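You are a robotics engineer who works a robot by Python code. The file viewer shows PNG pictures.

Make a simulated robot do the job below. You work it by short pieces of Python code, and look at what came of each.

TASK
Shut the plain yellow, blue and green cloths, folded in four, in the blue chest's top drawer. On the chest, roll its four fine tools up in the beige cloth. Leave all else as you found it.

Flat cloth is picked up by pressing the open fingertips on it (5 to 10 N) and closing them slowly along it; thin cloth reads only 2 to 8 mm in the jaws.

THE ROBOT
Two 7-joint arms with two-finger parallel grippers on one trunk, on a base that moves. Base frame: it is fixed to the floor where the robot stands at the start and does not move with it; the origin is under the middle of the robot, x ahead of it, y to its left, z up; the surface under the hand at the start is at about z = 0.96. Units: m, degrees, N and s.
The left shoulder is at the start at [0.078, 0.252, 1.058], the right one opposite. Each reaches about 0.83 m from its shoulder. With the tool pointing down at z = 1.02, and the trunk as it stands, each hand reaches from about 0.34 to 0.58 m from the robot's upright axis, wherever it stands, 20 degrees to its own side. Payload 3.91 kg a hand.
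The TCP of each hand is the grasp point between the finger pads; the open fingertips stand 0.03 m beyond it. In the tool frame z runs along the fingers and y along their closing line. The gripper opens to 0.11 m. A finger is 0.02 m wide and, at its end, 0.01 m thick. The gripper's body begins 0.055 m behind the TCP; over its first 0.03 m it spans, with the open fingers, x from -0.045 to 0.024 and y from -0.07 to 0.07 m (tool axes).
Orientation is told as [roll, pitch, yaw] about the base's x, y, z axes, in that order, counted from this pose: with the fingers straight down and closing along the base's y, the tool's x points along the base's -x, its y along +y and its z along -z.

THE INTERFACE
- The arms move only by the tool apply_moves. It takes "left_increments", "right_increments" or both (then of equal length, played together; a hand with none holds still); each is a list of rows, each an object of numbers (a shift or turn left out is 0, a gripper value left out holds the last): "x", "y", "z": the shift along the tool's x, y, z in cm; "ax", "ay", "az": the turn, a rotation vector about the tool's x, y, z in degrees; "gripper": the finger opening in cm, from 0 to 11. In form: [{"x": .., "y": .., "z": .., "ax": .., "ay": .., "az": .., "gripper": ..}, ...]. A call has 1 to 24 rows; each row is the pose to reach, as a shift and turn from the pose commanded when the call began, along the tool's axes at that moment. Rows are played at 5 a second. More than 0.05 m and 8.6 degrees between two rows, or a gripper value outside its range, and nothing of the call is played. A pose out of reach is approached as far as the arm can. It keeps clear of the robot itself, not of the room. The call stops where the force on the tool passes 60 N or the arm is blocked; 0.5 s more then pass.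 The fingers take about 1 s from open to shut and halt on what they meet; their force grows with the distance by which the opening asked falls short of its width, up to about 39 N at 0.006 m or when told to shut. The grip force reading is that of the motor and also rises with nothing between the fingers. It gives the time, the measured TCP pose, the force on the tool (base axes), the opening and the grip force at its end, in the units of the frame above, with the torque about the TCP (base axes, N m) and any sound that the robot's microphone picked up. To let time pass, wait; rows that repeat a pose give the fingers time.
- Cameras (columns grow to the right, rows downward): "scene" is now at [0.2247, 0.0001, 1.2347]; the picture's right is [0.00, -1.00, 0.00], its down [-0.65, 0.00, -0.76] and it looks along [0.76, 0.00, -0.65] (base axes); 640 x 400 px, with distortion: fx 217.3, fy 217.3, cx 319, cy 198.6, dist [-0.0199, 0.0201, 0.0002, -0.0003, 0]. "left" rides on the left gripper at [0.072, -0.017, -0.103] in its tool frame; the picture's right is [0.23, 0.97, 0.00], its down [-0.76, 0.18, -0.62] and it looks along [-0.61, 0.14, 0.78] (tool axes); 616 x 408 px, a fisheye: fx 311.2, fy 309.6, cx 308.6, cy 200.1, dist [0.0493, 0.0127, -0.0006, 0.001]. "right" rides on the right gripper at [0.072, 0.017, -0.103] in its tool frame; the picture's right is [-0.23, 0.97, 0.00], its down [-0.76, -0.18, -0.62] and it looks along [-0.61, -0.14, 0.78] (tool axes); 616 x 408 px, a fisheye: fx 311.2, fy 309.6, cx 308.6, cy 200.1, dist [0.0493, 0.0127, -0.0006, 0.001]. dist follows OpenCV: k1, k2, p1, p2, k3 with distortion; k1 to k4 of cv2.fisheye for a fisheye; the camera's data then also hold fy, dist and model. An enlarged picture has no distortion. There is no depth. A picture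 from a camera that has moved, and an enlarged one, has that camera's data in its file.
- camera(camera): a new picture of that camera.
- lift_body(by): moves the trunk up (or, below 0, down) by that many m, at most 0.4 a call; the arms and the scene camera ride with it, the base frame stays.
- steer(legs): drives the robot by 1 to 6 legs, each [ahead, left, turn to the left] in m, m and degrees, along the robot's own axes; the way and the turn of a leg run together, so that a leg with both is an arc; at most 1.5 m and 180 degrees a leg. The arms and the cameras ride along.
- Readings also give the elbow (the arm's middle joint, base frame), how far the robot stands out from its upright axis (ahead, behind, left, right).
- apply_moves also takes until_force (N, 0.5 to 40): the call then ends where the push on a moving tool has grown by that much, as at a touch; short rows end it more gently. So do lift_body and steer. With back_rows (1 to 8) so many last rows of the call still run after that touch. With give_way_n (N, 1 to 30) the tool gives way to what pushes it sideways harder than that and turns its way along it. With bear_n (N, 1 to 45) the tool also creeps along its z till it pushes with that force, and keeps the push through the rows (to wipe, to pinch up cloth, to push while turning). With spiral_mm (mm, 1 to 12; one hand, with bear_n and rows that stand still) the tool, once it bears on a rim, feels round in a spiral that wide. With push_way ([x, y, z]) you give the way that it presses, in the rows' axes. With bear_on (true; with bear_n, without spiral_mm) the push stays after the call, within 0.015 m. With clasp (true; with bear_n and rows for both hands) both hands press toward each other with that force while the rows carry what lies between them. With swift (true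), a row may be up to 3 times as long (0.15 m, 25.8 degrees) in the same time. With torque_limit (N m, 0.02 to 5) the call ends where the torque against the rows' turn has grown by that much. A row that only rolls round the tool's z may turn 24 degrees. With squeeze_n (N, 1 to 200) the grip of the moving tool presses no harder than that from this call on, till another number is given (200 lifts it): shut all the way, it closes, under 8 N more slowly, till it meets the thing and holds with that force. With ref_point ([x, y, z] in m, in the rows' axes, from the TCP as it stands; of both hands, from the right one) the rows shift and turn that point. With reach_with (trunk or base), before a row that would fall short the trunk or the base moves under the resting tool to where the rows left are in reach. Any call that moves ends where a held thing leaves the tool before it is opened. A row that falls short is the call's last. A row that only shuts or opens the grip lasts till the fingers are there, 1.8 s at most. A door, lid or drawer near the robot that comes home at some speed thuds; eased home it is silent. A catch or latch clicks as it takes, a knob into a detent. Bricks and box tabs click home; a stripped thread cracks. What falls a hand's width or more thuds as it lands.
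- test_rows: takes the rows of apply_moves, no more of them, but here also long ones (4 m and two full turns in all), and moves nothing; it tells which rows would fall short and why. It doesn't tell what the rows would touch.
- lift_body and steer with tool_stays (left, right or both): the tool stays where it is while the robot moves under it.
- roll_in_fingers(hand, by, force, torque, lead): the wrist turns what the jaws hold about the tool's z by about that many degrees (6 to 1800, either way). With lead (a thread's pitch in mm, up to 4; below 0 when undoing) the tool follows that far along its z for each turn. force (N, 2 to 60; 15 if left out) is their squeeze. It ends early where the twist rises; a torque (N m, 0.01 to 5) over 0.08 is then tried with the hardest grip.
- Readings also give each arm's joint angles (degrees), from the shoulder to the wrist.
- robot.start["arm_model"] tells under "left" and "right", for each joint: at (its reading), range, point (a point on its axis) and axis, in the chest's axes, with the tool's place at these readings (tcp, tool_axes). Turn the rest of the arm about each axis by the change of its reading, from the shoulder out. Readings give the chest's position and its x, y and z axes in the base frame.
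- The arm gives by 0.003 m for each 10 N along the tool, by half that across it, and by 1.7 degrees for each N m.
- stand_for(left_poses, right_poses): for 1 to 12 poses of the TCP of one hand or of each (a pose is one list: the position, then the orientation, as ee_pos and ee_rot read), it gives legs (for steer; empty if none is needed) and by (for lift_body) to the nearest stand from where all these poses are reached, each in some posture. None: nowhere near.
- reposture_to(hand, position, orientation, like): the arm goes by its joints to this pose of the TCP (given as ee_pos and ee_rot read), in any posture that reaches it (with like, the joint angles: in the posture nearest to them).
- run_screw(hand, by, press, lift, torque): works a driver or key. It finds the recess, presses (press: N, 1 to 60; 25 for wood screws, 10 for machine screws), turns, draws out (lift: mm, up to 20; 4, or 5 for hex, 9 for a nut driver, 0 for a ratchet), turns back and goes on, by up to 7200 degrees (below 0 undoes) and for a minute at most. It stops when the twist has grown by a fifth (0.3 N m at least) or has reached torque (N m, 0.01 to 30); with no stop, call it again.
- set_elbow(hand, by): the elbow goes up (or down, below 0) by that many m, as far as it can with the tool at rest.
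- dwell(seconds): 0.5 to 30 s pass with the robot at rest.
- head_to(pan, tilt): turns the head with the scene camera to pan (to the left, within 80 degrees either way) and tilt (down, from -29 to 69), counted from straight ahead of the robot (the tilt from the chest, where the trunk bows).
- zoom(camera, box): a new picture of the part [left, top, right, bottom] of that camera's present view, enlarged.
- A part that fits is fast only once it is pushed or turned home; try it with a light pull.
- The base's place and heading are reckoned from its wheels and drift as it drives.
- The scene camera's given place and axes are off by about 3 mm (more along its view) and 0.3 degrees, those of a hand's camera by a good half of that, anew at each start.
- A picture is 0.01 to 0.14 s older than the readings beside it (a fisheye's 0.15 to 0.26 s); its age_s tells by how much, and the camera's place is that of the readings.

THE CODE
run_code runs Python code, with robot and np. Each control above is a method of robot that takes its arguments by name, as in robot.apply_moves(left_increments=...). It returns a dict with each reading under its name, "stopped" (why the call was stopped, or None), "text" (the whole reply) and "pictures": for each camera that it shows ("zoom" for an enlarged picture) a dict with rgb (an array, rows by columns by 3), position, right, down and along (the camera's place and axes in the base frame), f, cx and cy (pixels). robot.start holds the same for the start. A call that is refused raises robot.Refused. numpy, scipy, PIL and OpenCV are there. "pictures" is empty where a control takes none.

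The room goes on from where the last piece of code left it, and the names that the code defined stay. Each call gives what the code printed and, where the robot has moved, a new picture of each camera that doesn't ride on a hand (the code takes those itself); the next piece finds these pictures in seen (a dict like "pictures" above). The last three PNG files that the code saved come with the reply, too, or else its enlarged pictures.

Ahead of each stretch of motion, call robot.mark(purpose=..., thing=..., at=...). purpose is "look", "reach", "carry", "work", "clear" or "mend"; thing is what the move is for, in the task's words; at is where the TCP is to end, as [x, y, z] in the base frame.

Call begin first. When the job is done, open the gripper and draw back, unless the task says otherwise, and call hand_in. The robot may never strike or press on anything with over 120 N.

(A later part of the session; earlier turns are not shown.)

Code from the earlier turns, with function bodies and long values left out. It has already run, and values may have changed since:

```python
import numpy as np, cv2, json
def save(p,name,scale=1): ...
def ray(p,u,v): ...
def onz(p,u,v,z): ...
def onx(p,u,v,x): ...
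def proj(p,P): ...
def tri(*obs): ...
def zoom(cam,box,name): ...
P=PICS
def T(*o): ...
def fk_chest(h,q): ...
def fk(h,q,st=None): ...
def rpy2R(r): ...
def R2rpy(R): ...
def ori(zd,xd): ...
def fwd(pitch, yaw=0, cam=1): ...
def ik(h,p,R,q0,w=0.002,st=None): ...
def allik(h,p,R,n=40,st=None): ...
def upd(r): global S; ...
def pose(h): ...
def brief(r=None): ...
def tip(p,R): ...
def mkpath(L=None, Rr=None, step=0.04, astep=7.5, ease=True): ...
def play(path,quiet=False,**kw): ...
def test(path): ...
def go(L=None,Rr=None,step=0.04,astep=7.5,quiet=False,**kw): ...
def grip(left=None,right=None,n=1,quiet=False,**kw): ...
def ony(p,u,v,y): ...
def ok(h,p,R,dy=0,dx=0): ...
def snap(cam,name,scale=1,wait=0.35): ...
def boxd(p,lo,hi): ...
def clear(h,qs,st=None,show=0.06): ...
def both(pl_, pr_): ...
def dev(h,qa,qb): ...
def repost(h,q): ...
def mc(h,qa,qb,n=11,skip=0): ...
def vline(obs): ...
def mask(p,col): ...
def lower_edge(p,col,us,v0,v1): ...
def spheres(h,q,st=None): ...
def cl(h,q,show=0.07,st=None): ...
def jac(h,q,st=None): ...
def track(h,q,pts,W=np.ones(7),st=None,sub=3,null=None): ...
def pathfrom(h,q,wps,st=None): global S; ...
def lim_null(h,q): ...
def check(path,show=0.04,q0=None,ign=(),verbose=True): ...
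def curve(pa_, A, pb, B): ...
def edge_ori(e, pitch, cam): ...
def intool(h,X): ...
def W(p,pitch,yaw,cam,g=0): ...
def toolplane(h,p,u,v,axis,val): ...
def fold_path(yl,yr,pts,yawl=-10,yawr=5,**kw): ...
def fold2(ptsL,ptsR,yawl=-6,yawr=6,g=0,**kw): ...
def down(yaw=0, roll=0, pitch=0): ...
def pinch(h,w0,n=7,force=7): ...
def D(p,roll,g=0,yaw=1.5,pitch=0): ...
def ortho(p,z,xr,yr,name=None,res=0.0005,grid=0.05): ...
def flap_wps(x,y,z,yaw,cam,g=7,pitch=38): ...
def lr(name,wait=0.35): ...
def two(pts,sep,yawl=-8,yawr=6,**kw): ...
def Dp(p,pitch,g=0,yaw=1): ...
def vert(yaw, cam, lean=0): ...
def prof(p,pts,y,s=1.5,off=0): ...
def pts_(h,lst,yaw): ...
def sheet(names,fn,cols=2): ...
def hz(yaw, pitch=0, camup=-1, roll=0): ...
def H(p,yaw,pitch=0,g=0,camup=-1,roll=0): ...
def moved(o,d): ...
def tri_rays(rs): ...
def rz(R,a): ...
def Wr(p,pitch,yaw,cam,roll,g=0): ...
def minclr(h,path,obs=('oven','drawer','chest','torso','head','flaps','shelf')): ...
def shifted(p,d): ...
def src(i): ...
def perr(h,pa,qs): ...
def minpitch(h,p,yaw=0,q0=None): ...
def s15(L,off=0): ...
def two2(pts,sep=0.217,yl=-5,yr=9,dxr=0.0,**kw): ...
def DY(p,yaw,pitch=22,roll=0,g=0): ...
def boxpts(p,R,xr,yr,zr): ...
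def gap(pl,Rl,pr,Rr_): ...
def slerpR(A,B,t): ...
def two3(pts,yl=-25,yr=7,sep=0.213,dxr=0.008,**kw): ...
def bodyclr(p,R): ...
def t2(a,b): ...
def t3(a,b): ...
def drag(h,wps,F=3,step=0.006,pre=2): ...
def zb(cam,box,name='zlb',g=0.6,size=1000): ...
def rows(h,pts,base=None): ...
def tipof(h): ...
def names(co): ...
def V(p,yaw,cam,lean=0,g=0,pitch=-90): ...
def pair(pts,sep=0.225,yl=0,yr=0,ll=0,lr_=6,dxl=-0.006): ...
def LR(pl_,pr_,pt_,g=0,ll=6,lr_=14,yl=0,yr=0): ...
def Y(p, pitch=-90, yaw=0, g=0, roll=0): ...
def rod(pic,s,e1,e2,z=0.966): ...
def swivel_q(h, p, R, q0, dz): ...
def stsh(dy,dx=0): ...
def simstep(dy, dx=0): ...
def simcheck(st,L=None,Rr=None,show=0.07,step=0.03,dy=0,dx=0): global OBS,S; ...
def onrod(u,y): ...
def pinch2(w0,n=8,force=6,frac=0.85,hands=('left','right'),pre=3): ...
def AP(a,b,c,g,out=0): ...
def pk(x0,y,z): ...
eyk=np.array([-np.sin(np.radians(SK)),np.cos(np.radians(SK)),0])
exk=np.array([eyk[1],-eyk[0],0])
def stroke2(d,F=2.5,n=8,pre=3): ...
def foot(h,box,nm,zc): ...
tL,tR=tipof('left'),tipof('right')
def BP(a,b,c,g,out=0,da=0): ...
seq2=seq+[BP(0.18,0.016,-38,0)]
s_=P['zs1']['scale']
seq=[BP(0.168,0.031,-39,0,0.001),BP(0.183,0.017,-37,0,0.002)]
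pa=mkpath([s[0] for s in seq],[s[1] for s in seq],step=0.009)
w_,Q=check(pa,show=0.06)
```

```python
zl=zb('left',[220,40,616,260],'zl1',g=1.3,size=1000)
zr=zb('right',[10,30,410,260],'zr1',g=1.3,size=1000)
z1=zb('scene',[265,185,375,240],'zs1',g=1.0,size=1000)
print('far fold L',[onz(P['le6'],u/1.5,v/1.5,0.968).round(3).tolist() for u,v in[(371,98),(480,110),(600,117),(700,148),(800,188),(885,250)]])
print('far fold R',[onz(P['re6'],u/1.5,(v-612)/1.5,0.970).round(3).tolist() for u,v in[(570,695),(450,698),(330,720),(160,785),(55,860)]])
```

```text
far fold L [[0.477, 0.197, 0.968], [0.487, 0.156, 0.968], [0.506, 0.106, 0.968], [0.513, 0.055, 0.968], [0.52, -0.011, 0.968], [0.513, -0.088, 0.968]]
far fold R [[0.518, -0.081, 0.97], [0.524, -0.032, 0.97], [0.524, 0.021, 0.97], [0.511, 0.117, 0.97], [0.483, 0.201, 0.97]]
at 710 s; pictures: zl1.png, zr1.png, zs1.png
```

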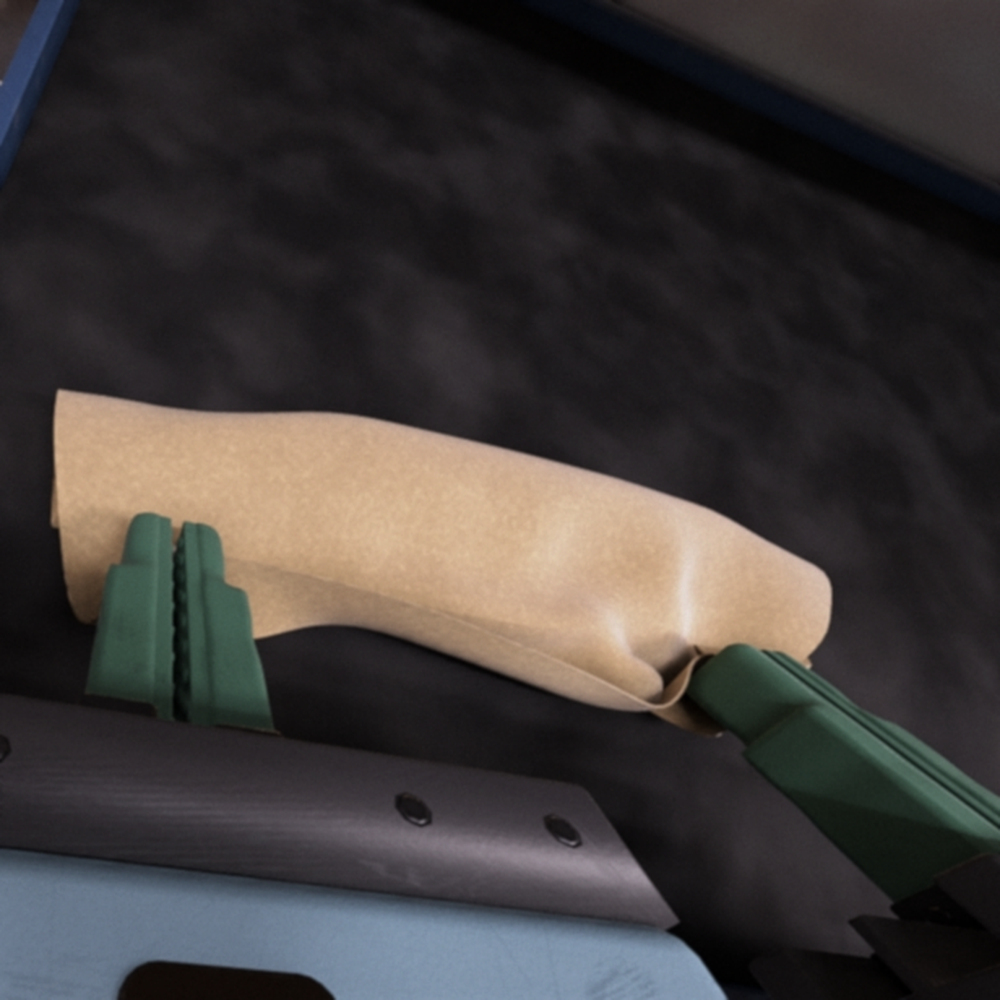

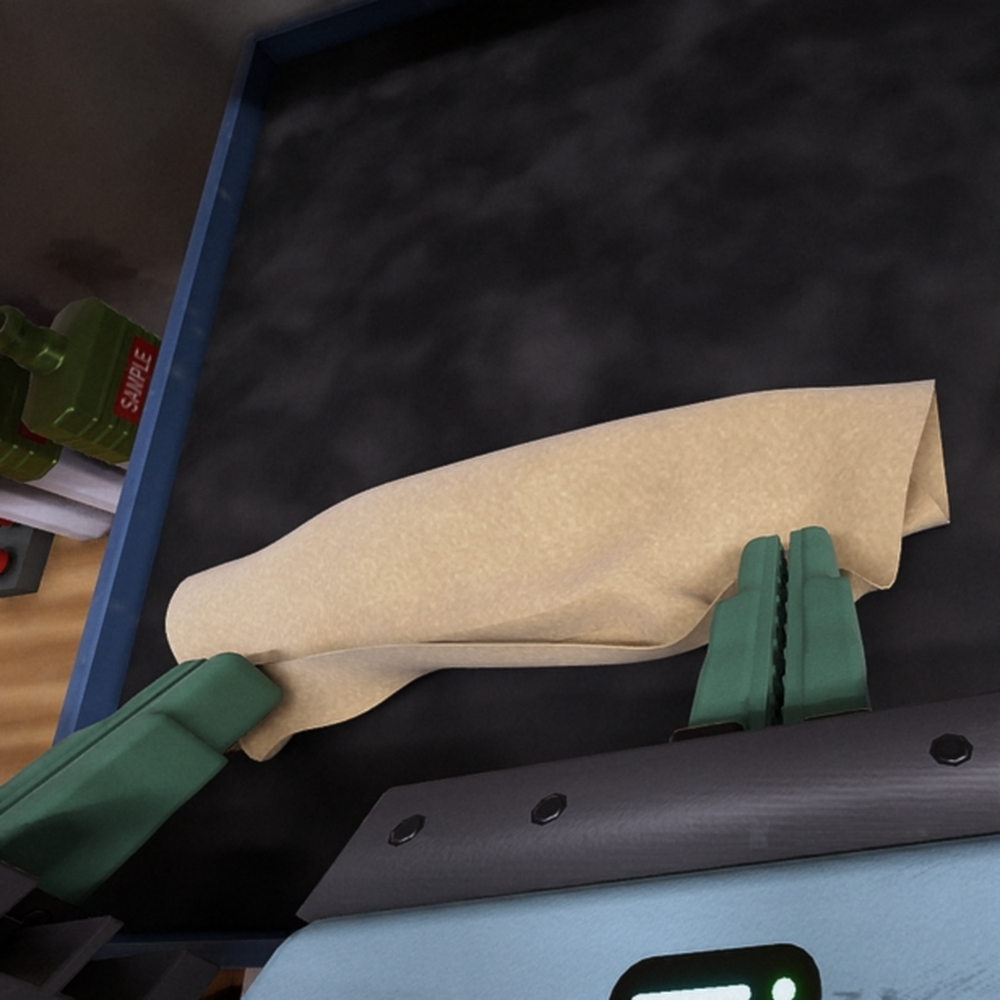

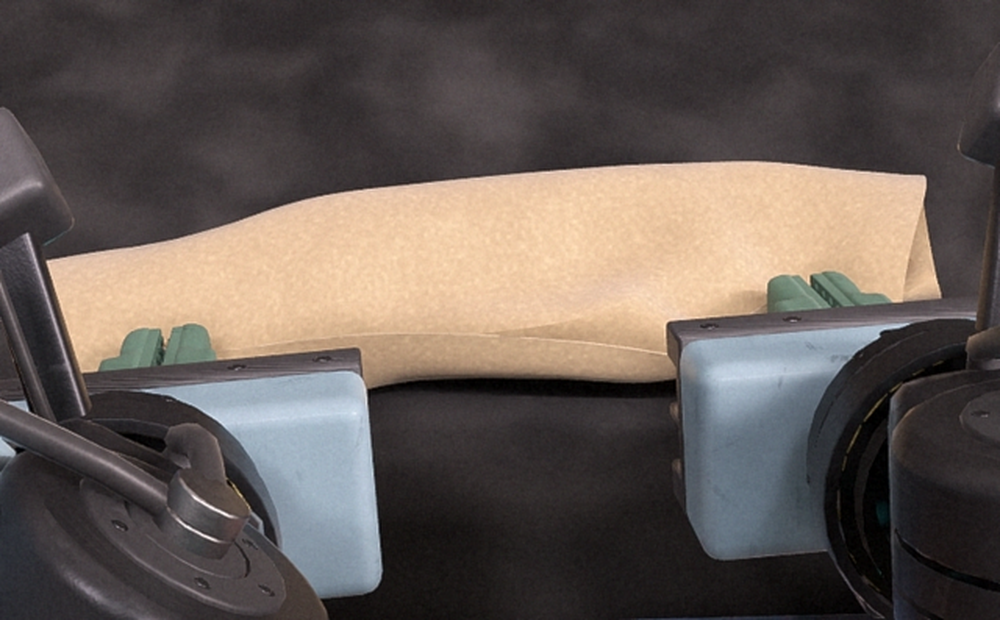

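```python
seq=[BP(0.183,0.017,-37,1.2,0.007),BP(0.188,0.017,-37,3.6,0.019),BP(0.208,0.020,-40,5,0.027),BP(0.213,0.040,-48,7,0.030)]
pa=mkpath([s[0] for s in seq],[s[1] for s in seq],step=[0.003,0.005,0.009,0.012],ease=False); w_,Q=check(pa,show=0.06); r=test(pa)
robot.mark(purpose='clear',thing='beige cloth',at=list(seq[-1][1][0]))
if w_>0.012: play(pa)
lr('e7')
z1=zb('scene',[255,180,385,245],'zs1',g=1.0,size=1000)
```

```text
left 9 rows; end q [ 105.   28. -118.  134.   40.  -89.  -58.] elbow [0.311 0.438 1.283] err 0.0 min|j6| 89.0 max j4 134.0 {'chest': (0.029, 'body', 1)}
right 9 rows; end q [ 78.  41. -89. 133.  30. -88. -94.] elbow [ 0.262 -0.391  1.17 ] err 0.0 min|j6| 85.0 max j4 133.0 {'chest': (0.034, 'body', 3)}
  hands (0.031, 'body', 'body', 0)
9 rows: every row is in reach
t 712.6 stopped: None base [-0.0018, 0.0536, 0.2] chest [-0.0149, 0.0553, 1.2608] out [0.44, 0.28, 0.46, 0.51]
  L [0.3801 0.1731 1.0227] tip [0.4    0.1753 1.0003] z [ 0.66  0.07 -0.75] x [0.74 0.08 0.67] w 0.0704 gf 0.1 F [0.8, -1.7, 0.6]
     q [104.5, 27.9, -116.9, 134.2, 39.7, -88.8, -58.7] elb [0.31, 0.4388, 1.281]
  R [ 0.4077 -0.0691  1.0262] tip [ 0.4277 -0.067   1.0039] z [ 0.67  0.07 -0.74] x [0.74 0.08 0.67] w 0.0701 gf 0.1 F [2.0, -0.8, -1.4]
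     q [79.2, 40.7, -89.8, 132.8, 29.8, -87.9, -93.6] elb [0.2629, -0.3909, 1.1719]
  ! left joints allow a turn about the tool's z of: [140.0, -320.0]
  ! right joints allow a turn about the tool's z of: [260.0, -130.0]
  ! stops so far: 1
at 713 s; pictures: scene, lre7.png, zs1.png
```

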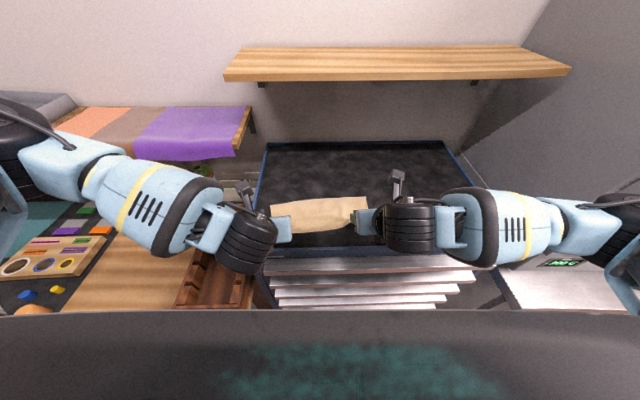

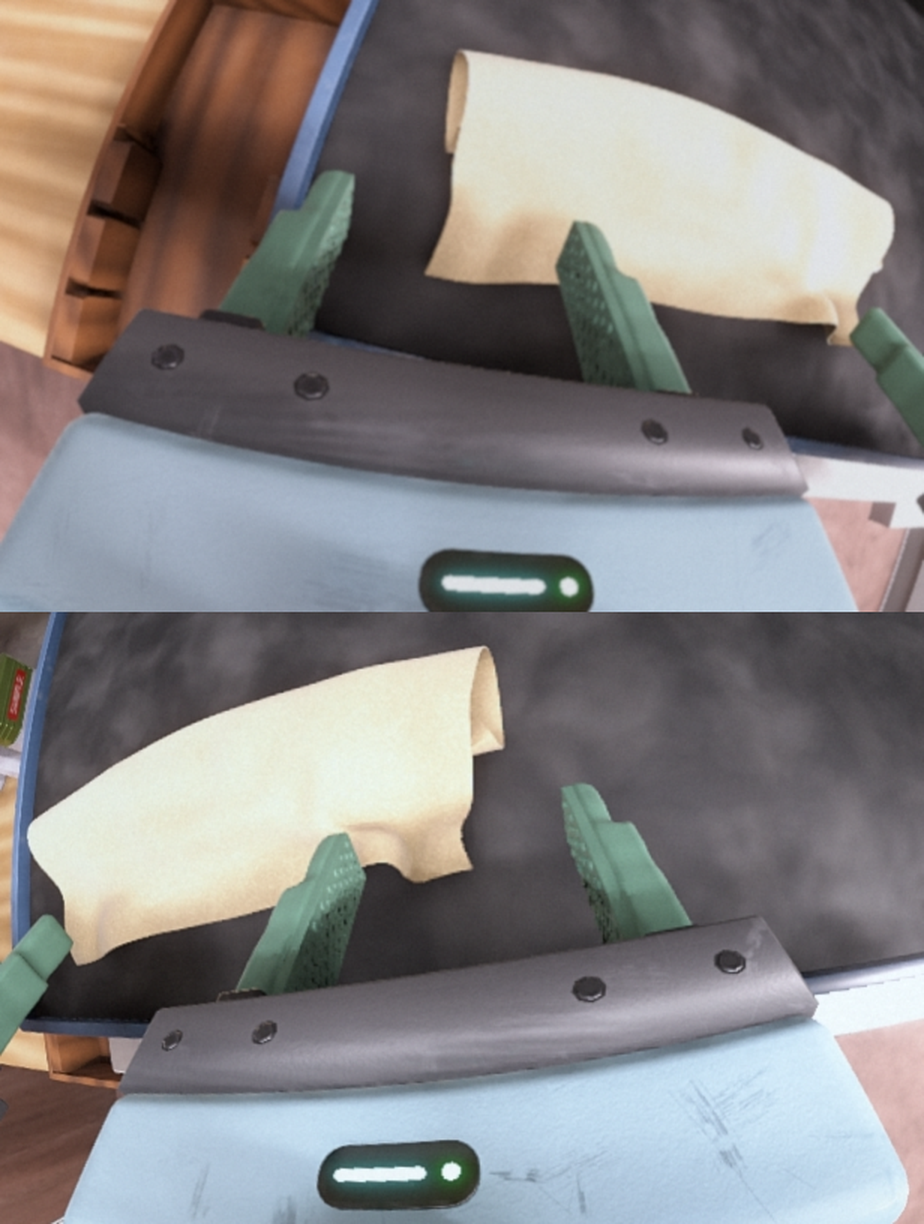

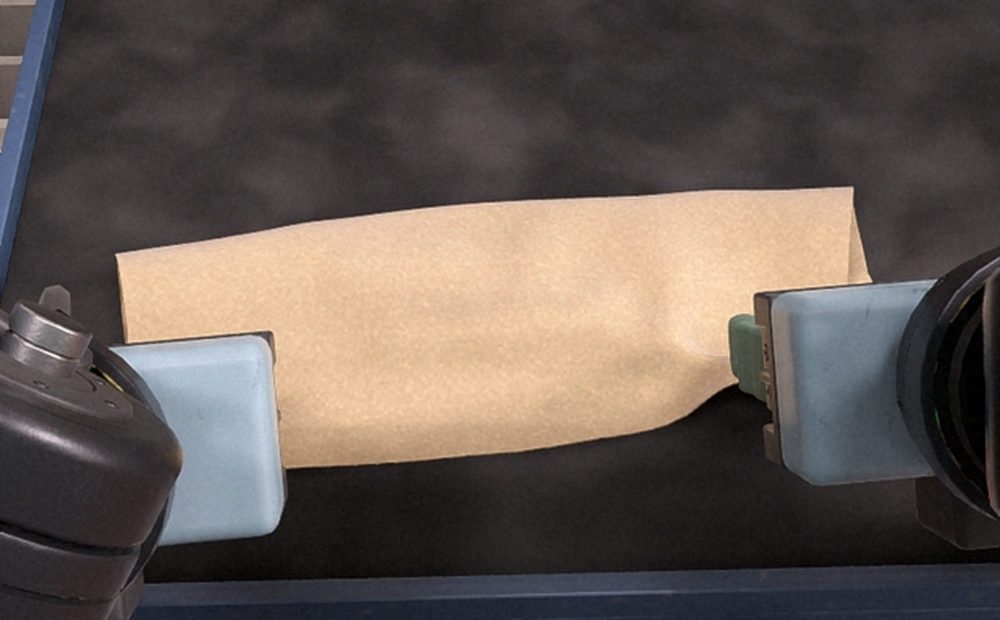

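```python
s_=P['zs1']['scale']
print('tail edge',[onz(P['zs1'],u/s_,v/s_,0.959).round(3).tolist() for u,v in[(290,467),(400,462),(500,453),(600,440),(680,420)]])
print('far fold scene',[onz(P['zs1'],u/s_,v/s_,0.977).round(3).tolist() for u,v in[(118,254),(300,226),(480,203),(620,197),(740,189),(853,187)]])
print('far fold L',[onz(P['le7'],u/1.5,v/1.5,0.968).round(3).tolist() for u,v in[(462,50),(560,66),(650,86),(740,122),(820,166),(890,205)]])
print('far fold R',[onz(P['re7'],u/1.5,(v-612)/1.5,0.970).round(3).tolist() for u,v in[(487,646),(370,666),(300,687),(200,722),(100,782),(30,825)]])
print('tail L',[onz(P['le7'],u/1.5,v/1.5,0.958).round(3).tolist() for u,v in[(426,274),(550,285),(680,308),(820,324),(850,345)]])
print('tail R',[onz(P['re7'],u/1.5,(v-612)/1.5,0.960).round(3).tolist() for u,v in[(470,868),(420,882),(270,908),(120,945),(78,964)]])
print('inner fold ends',onz(P['le7'],448/1.5,152/1.5,0.964).round(3),onz(P['re7'],504/1.5,(748-612)/1.5,0.966).round(3))
zl=zb('left',[265,15,395,200],'zl1',g=1.3,size=800)
zr=zb('right',[230,10,360,195],'zr1',g=1.3,size=800)
```

```text
tail edge [[0.404, 0.125, 0.959], [0.406, 0.088, 0.959], [0.41, 0.054, 0.959], [0.415, 0.019, 0.959], [0.423, -0.009, 0.959]]
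far fold scene [[0.483, 0.193, 0.977], [0.497, 0.127, 0.977], [0.508, 0.061, 0.977], [0.512, 0.009, 0.977], [0.516, -0.037, 0.977], [0.517, -0.079, 0.977]]
far fold L [[0.483, 0.195, 0.968], [0.493, 0.151, 0.968], [0.503, 0.106, 0.968], [0.509, 0.05, 0.968], [0.511, -0.013, 0.968], [0.518, -0.087, 0.968]]
far fold R [[0.522, -0.079, 0.97], [0.521, -0.025, 0.97], [0.518, 0.011, 0.97], [0.514, 0.071, 0.97], [0.496, 0.148, 0.97], [0.483, 0.224, 0.97]]
tail L [[0.385, 0.18, 0.958], [0.396, 0.128, 0.958], [0.405, 0.062, 0.958], [0.425, -0.04, 0.958], [0.421, -0.073, 0.958]]
tail R [[0.423, -0.063, 0.96], [0.419, -0.041, 0.96], [0.414, 0.032, 0.96], [0.401, 0.137, 0.96], [0.391, 0.179, 0.96]]
inner fold ends [0.436 0.187 0.964] [ 0.472 -0.082  0.966]
at 713 s; pictures: zl1.png, zr1.png
```

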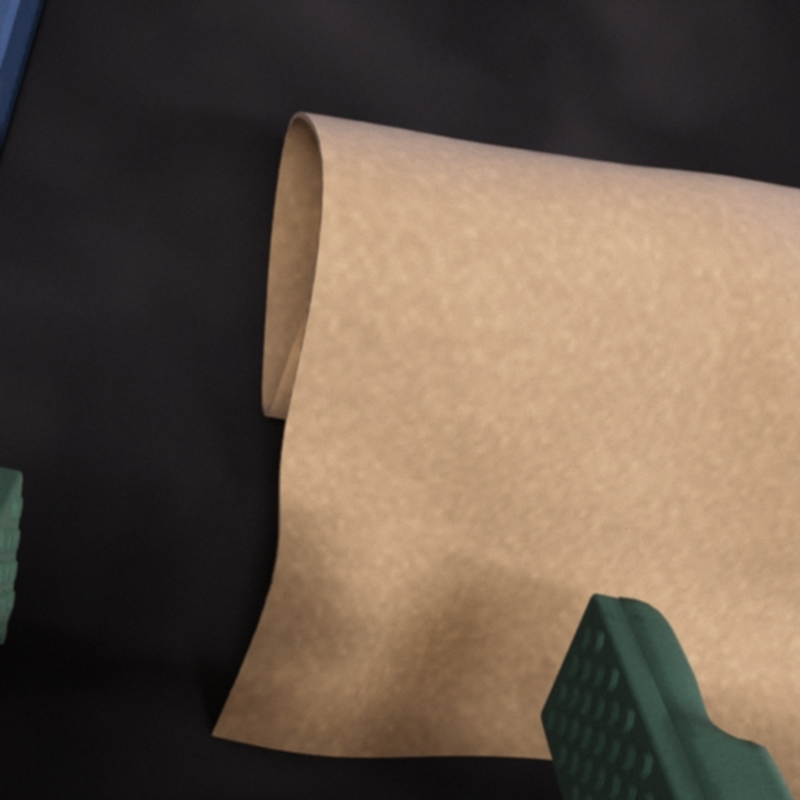

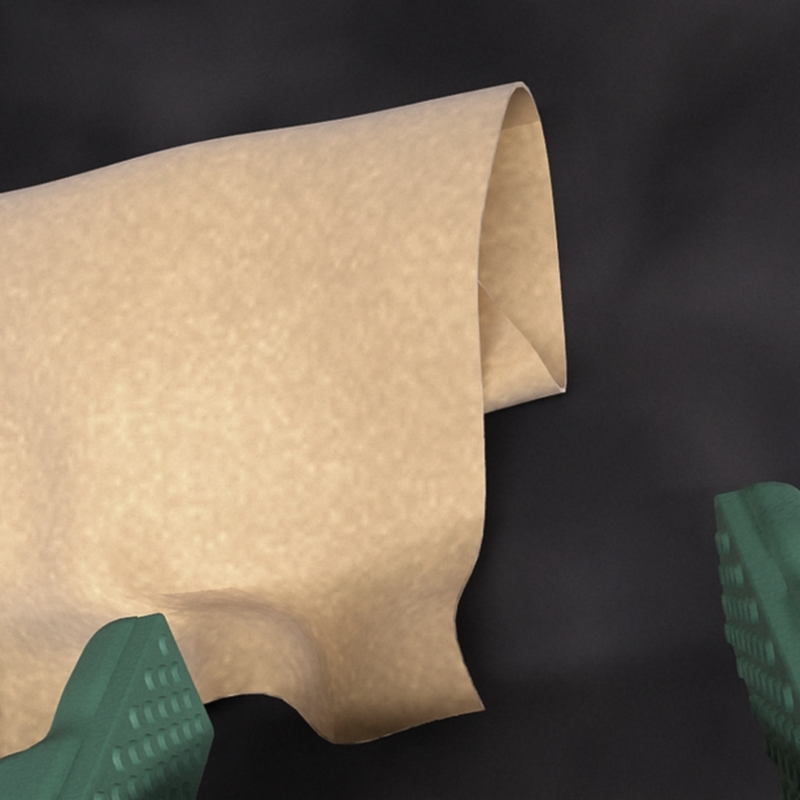

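```python
SK=7.0
eyk=np.array([-np.sin(np.radians(SK)),np.cos(np.radians(SK)),0]); exk=np.array([eyk[1],-eyk[0],0])
cL=pk(0.459,0.098,0)+eyk*0.055; cR=pk(0.463,0.016,0)-eyk*0.055
Lw=[Y([0.425,0.165,1.008],-68,SK,9),Y([cL[0]-0.002,cL[1],0.998],-87,SK,10),Y([cL[0],cL[1],0.980],-90,SK,10)]
Rw=[Y([0.451,-0.052,1.011],-68,SK,9),Y([cR[0]-0.002,cR[1],1.001],-87,SK,10),Y([cR[0],cR[1],0.984],-90,SK,10)]
pa=mkpath(Lw,Rw,step=[0.02,0.02,0.008],astep=7); w_,Q=check(pa,show=0.07); r=test(pa)
print(min(gap(a[0],a[1],b[0],b[1]) for a,b in zip(pa['left'],pa['right'])))
robot.mark(purpose='reach',thing='beige cloth',at=list(Rw[-1][0]))
if w_>0.008: play(pa)
lr('e8')
z1=zb('scene',[255,180,385,245],'zs1',g=1.0,size=1000)
```

```text
left 9 rows; end q [ 101.   25. -105.   96.   92.  -76. -103.] elbow [0.318 0.423 1.272] err 0.0 min|j6| 75.0 max j4 132.0 {}
right 9 rows; end q [  85.   24.  -82.   89.   79.  -93. -123.] elbow [ 0.316 -0.303  1.195] err 0.0 min|j6| 87.0 max j4 130.0 {}
  hands (0.031, 'body', 'body', 5)
9 rows: every row is in reach
0.0532
t 714.8 stopped: None base [-0.0018, 0.0536, 0.2] chest [-0.0147, 0.055, 1.2604] out [0.58, 0.28, 0.44, 0.43]
  L [0.4476 0.1531 1.0092] tip [0.4477 0.1532 0.9792] z [ 0.  0. -1.] x [0.99 0.13 0.01] w 0.0992 gf 0.0 F [0.5, -0.2, -0.1]
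     q [102.2, 25.1, -105.9, 96.3, 92.3, -75.8, -102.4] elb [0.318, 0.4218, 1.2742]
  R [ 0.4758 -0.0386  1.0137] tip [ 0.4757 -0.0386  0.9837] z [-0. -0. -1.] x [ 0.99  0.12 -0.  ] w 0.0992 gf 0.0 F [0.3, 0.1, -0.2]
     q [85.0, 23.5, -81.4, 88.7, 78.4, -93.2, -122.9] elb [0.3162, -0.3021, 1.193]
  ! left joints allow a turn about the tool's z of: [70.0, -270.0]
  ! right joints allow a turn about the tool's z of: [300.0, -50.0]
  ! stops so far: 1
at 715 s; pictures: scene, lre8.png, zs1.png
```

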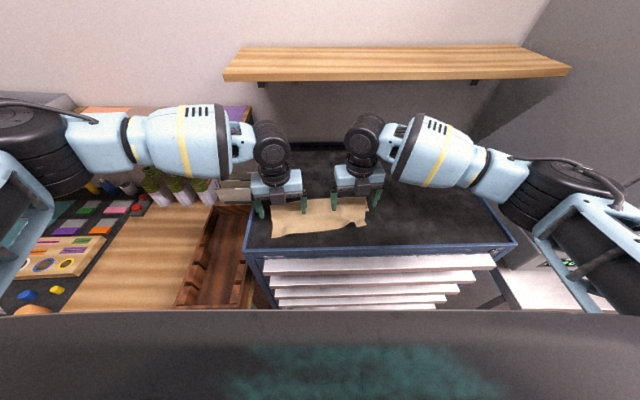

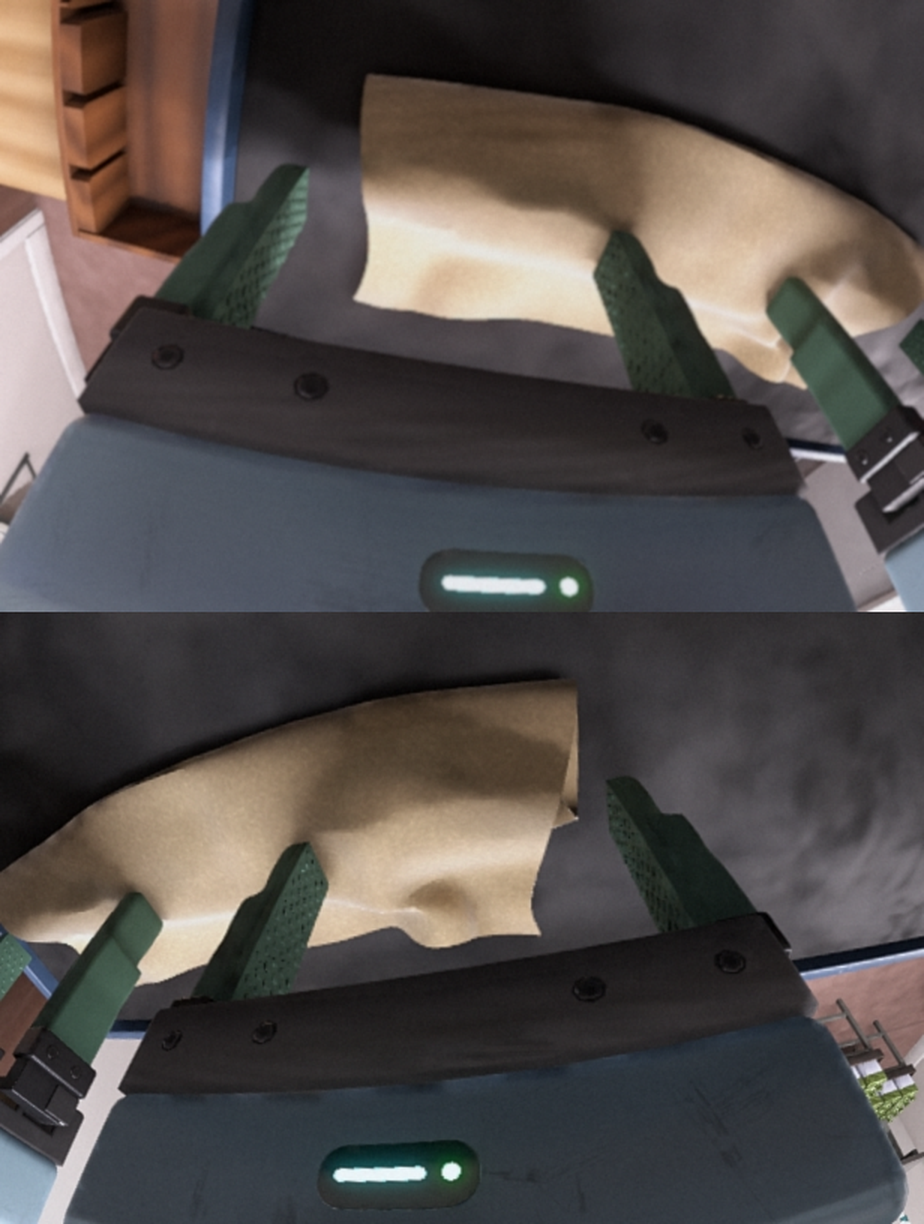

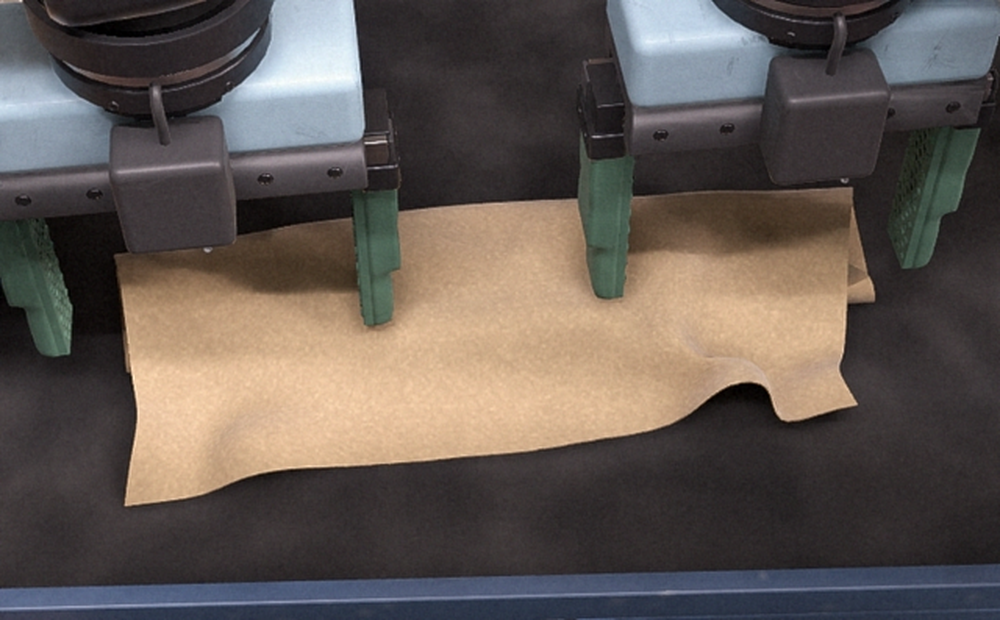

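```python
robot.mark(purpose='work',thing='beige cloth',at=list(pose('right')[0]+exk*0.074))
stroke2({'left':exk*0.004,'right':exk*0.004},n=2,pre=3)
zl_,zr_=tipof('left')[2],tipof('right')[2]
if 0.971<zl_<0.980 and 0.975<zr_<0.984:
    stroke2({'left':exk*0.040,'right':exk*0.038},n=7,pre=0)
lr('e9')
z1=zb('scene',[255,170,385,245],'zs1',g=1.0,size=1000)
```

```text
t 716.2 stopped: None base [-0.0018, 0.0536, 0.2] chest [-0.0148, 0.0551, 1.2604] out [0.58, 0.28, 0.44, 0.42]
  L [0.4518 0.1536 1.0036] tip [0.4519 0.1537 0.9736] z [ 0.  0. -1.] x [0.99 0.13 0.  ] w 0.0992 gf 0.1 F [0.2, -0.4, -0.3]
     q [101.5, 24.7, -106.0, 95.0, 92.0, -75.5, -103.2] elb [0.319, 0.4211, 1.27]
  R [ 0.4798 -0.0385  1.0085] tip [ 0.4797 -0.0385  0.9785] z [-0. -0. -1.] x [ 0.99  0.12 -0.  ] w 0.0992 gf 0.1 F [0.5, 0.6, 0.2]
     q [84.6, 23.1, -81.6, 87.6, 78.0, -92.7, -123.6] elb [0.3161, -0.3002, 1.1899]
  ! left joints allow a turn about the tool's z of: [60.0, -270.0]
  ! right joints allow a turn about the tool's z of: [300.0, -50.0]
  ! stops so far: 1
t 718.1 stopped: None base [-0.0018, 0.0536, 0.2] chest [-0.0154, 0.055, 1.2604] out [0.62, 0.28, 0.42, 0.4]
  L [0.4919 0.1581 1.0025] tip [0.492  0.1581 0.9725] z [ 0.  0. -1.] x [0.99 0.13 0.  ] w 0.0992 gf 0.1 F [-0.1, -0.1, 2.1]
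     q [99.9, 22.4, -104.6, 84.8, 93.2, -76.4, -111.0] elb [0.323, 0.4071, 1.2619]
  R [ 0.517  -0.0335  1.0077] tip [ 0.5169 -0.0334  0.9777] z [-0.  0. -1.] x [ 0.99  0.12 -0.  ] w 0.0992 gf 0.0 F [0.1, -0.1, 2.5]
     q [85.4, 18.6, -81.1, 76.2, 77.8, -91.8, -130.5] elb [0.324, -0.275, 1.1931]
  ! left joints allow a turn about the tool's z of: [60.0, -280.0]
  ! right joints allow a turn about the tool's z of: [310.0, -40.0]
  ! stops so far: 1
at 718 s; pictures: scene, lre9.png, zs1.png
```

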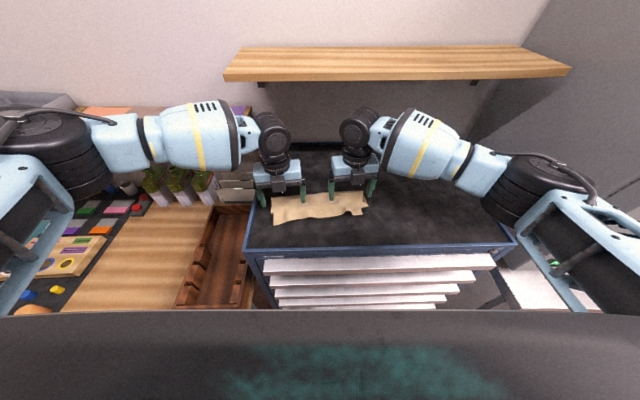

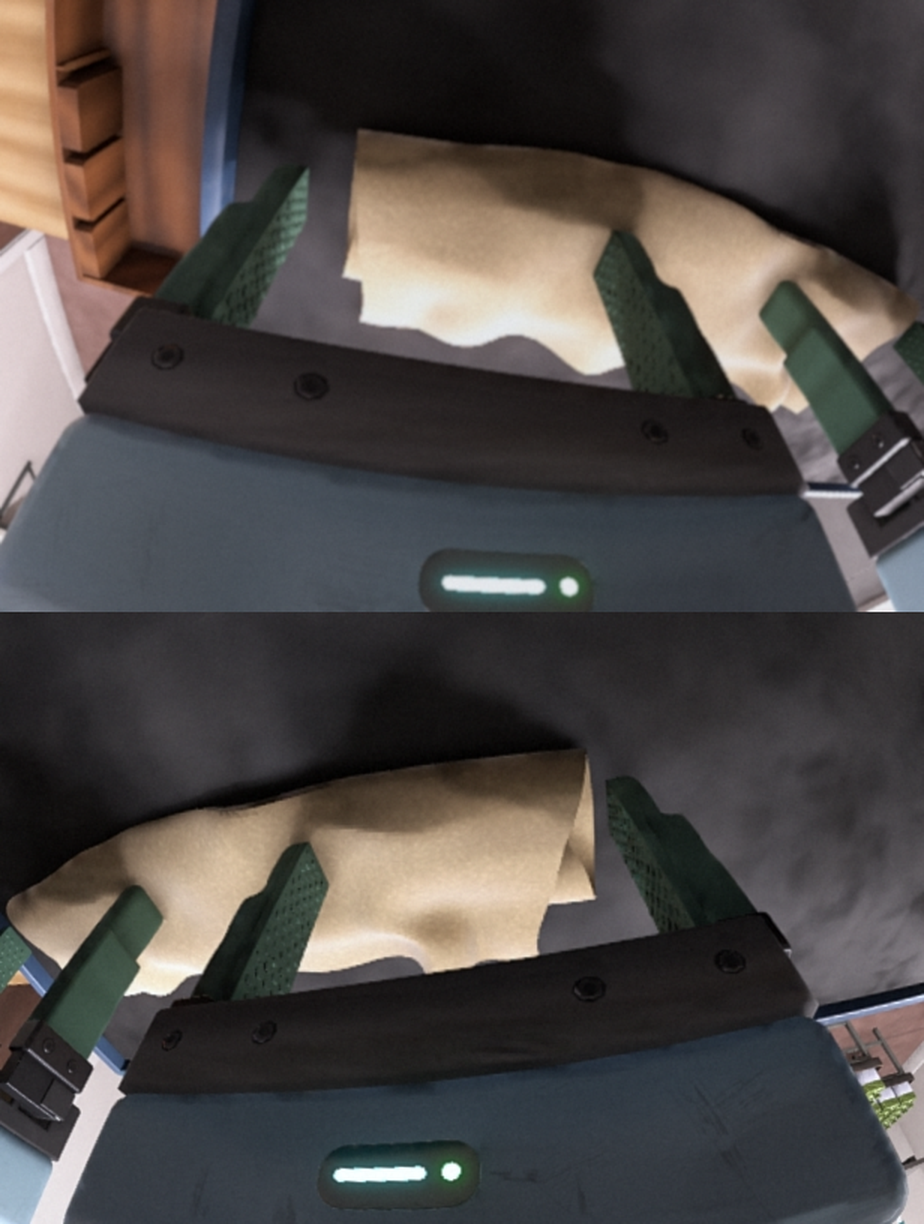

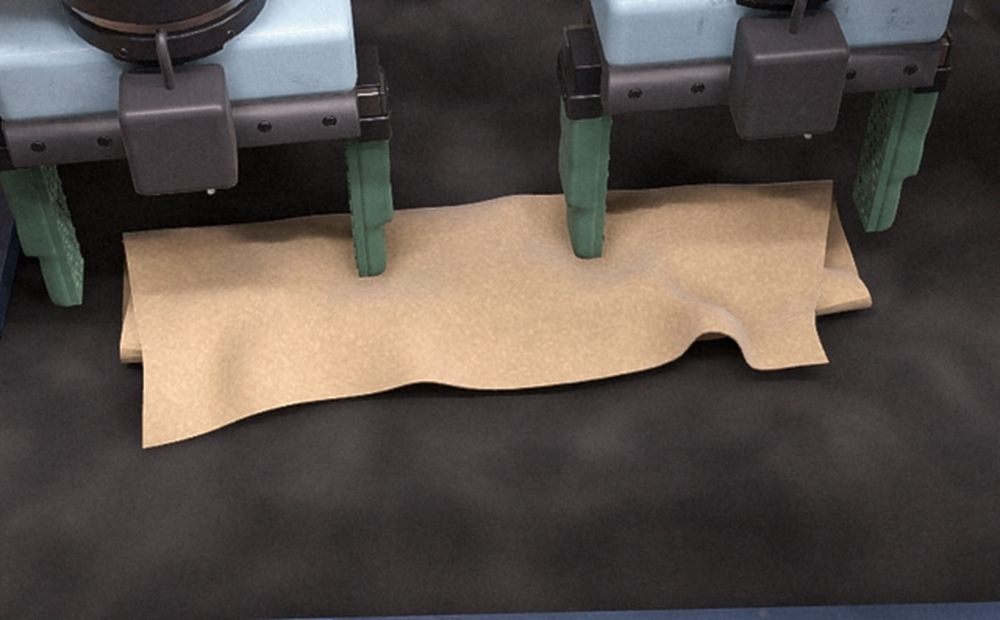

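```python
s_=P['zs1']['scale']
print('tail edge',[onz(P['zs1'],u/s_,v/s_,0.960).round(3).tolist() for u,v in[(143,447),(290,404),(420,382),(520,389),(640,371),(770,369),(828,362)]])
print('inner fold ends scene',onz(P['zs1'],121/s_,362/s_,0.960).round(3),onz(P['zs1'],870/s_,307/s_,0.960).round(3))
print('inner fold ends hand',onz(P['le9'],344/1.5,277/1.5,0.964).round(3),onz(P['re9'],595/1.5,(898-612)/1.5,0.966).round(3))
print('far fold L',[onz(P['le9'],u/1.5,v/1.5,0.965).round(3).tolist() for u,v in[(359,129),(480,145),(600,158),(700,188),(800,242),(910,305)]])
print('far fold R',[onz(P['re9'],u/1.5,(v-612)/1.5,0.967).round(3).tolist() for u,v in[(585,749),(450,762),(330,780),(220,808),(120,835),(10,900)]])
zl=zb('left',[215,70,415,260],'zl1',g=1.0,size=800)
zr=zb('right',[230,75,420,255],'zr1',g=1.0,size=800)
z2=zb('scene',[340,185,380,222],'zs2',g=1.0,size=700)
```

```text
tail edge [[0.427, 0.178, 0.96], [0.446, 0.128, 0.96], [0.455, 0.082, 0.96], [0.452, 0.046, 0.96], [0.461, 0.003, 0.96], [0.462, -0.044, 0.96], [0.465, -0.066, 0.96]]
inner fold ends scene [0.464 0.191 0.96 ] [ 0.491 -0.085  0.96 ]
inner fold ends hand [0.45  0.191 0.964] [ 0.477 -0.081  0.966]
far fold L [[0.509, 0.199, 0.965], [0.516, 0.162, 0.965], [0.527, 0.124, 0.965], [0.532, 0.085, 0.965], [0.532, 0.027, 0.965], [0.535, -0.076, 0.965]]
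far fold R [[0.539, -0.075, 0.967], [0.539, -0.031, 0.967], [0.538, 0.009, 0.967], [0.534, 0.054, 0.967], [0.531, 0.106, 0.967], [0.509, 0.207, 0.967]]
at 718 s; pictures: zl1.png, zr1.png, zs2.png
```

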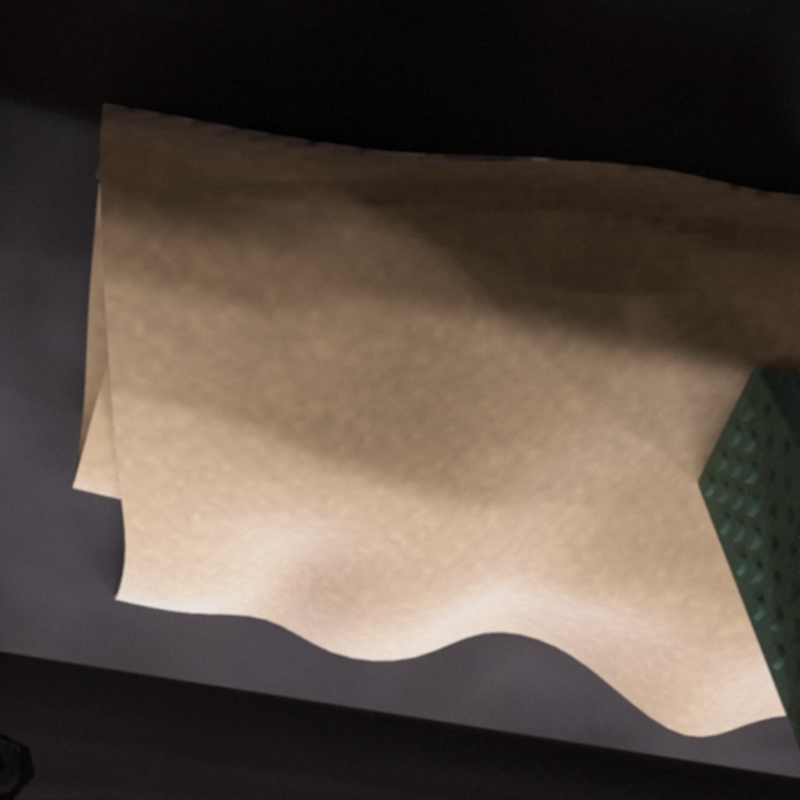

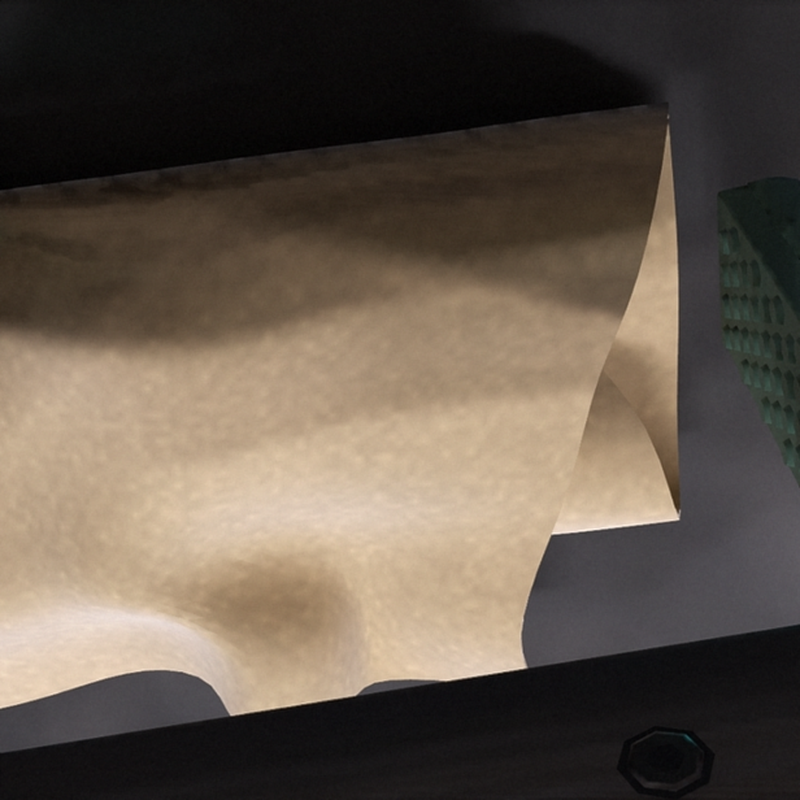

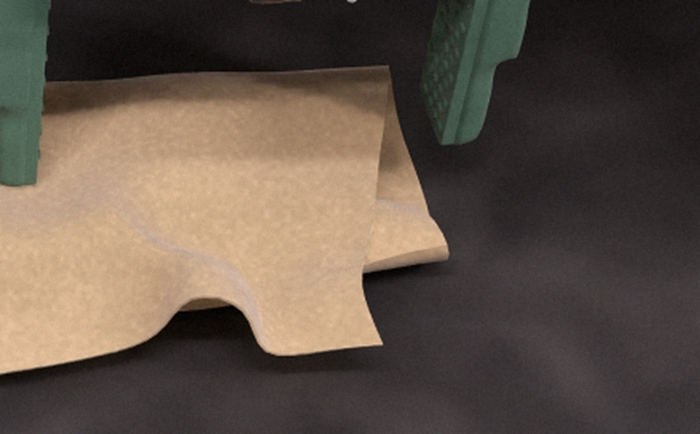

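```python
pa=mkpath([(pose('left')[0]+exk*0.036,None,None)],[(pose('right')[0]+exk*0.033,None,None)],step=0.01); w_,Q=check(pa,show=0.05)
robot.mark(purpose='work',thing='beige cloth',at=list(pose('right')[0]+exk*0.033))
if w_>0.01: stroke2({'left':exk*0.036,'right':exk*0.033},n=6,pre=0)
lr('f1')
z1=zb('scene',[255,160,385,235],'zs1',g=1.0,size=1000)
```

```text
left 5 rows; end q [  99.   19. -104.   74.   95.  -77. -118.] elbow [0.328 0.389 1.257] err 0.0 min|j6| 77.0 max j4 83.0 {'shelf': (0.041, 'wrist', 4), 'flaps': (0.041, 'wrist', 4)}
right 5 rows; end q [  87.   14.  -81.   64.   78.  -91. -137.] elbow [ 0.33  -0.247  1.199] err 0.0 min|j6| 91.0 max j4 75.0 {'shelf': (0.021, 'wrist', 4), 'flaps': (0.021, 'wrist', 4)}
  hands (0.032, 'body', 'body', 4)
t 720.0 stopped: None base [-0.0018, 0.0536, 0.2] chest [-0.0153, 0.0551, 1.2604] out [0.65, 0.28, 0.41, 0.38]
  L [0.5273 0.1629 1.0026] tip [0.5274 0.1629 0.9726] z [ 0.  0. -1.] x [0.99 0.13 0.  ] w 0.0995 gf 0.1 F [-0.3, -0.7, 3.1]
     q [98.5, 19.3, -103.3, 74.5, 94.2, -77.6, -118.3] elb [0.328, 0.3901, 1.2559]
  R [ 0.5503 -0.0299  1.0074] tip [ 0.5502 -0.0298  0.9774] z [-0.  0. -1.] x [ 0.99  0.12 -0.  ] w 0.0992 gf 0.2 F [0.4, 0.4, 2.0]
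     q [86.4, 13.7, -80.8, 64.4, 77.6, -91.0, -137.3] elb [0.3299, -0.2459, 1.1978]
  ! left joints allow a turn about the tool's z of: [50.0, -290.0]
  ! right joints allow a turn about the tool's z of: [330.0, -30.0]
  ! stops so far: 1
at 720 s; pictures: scene, lrf1.png, zs1.png
```

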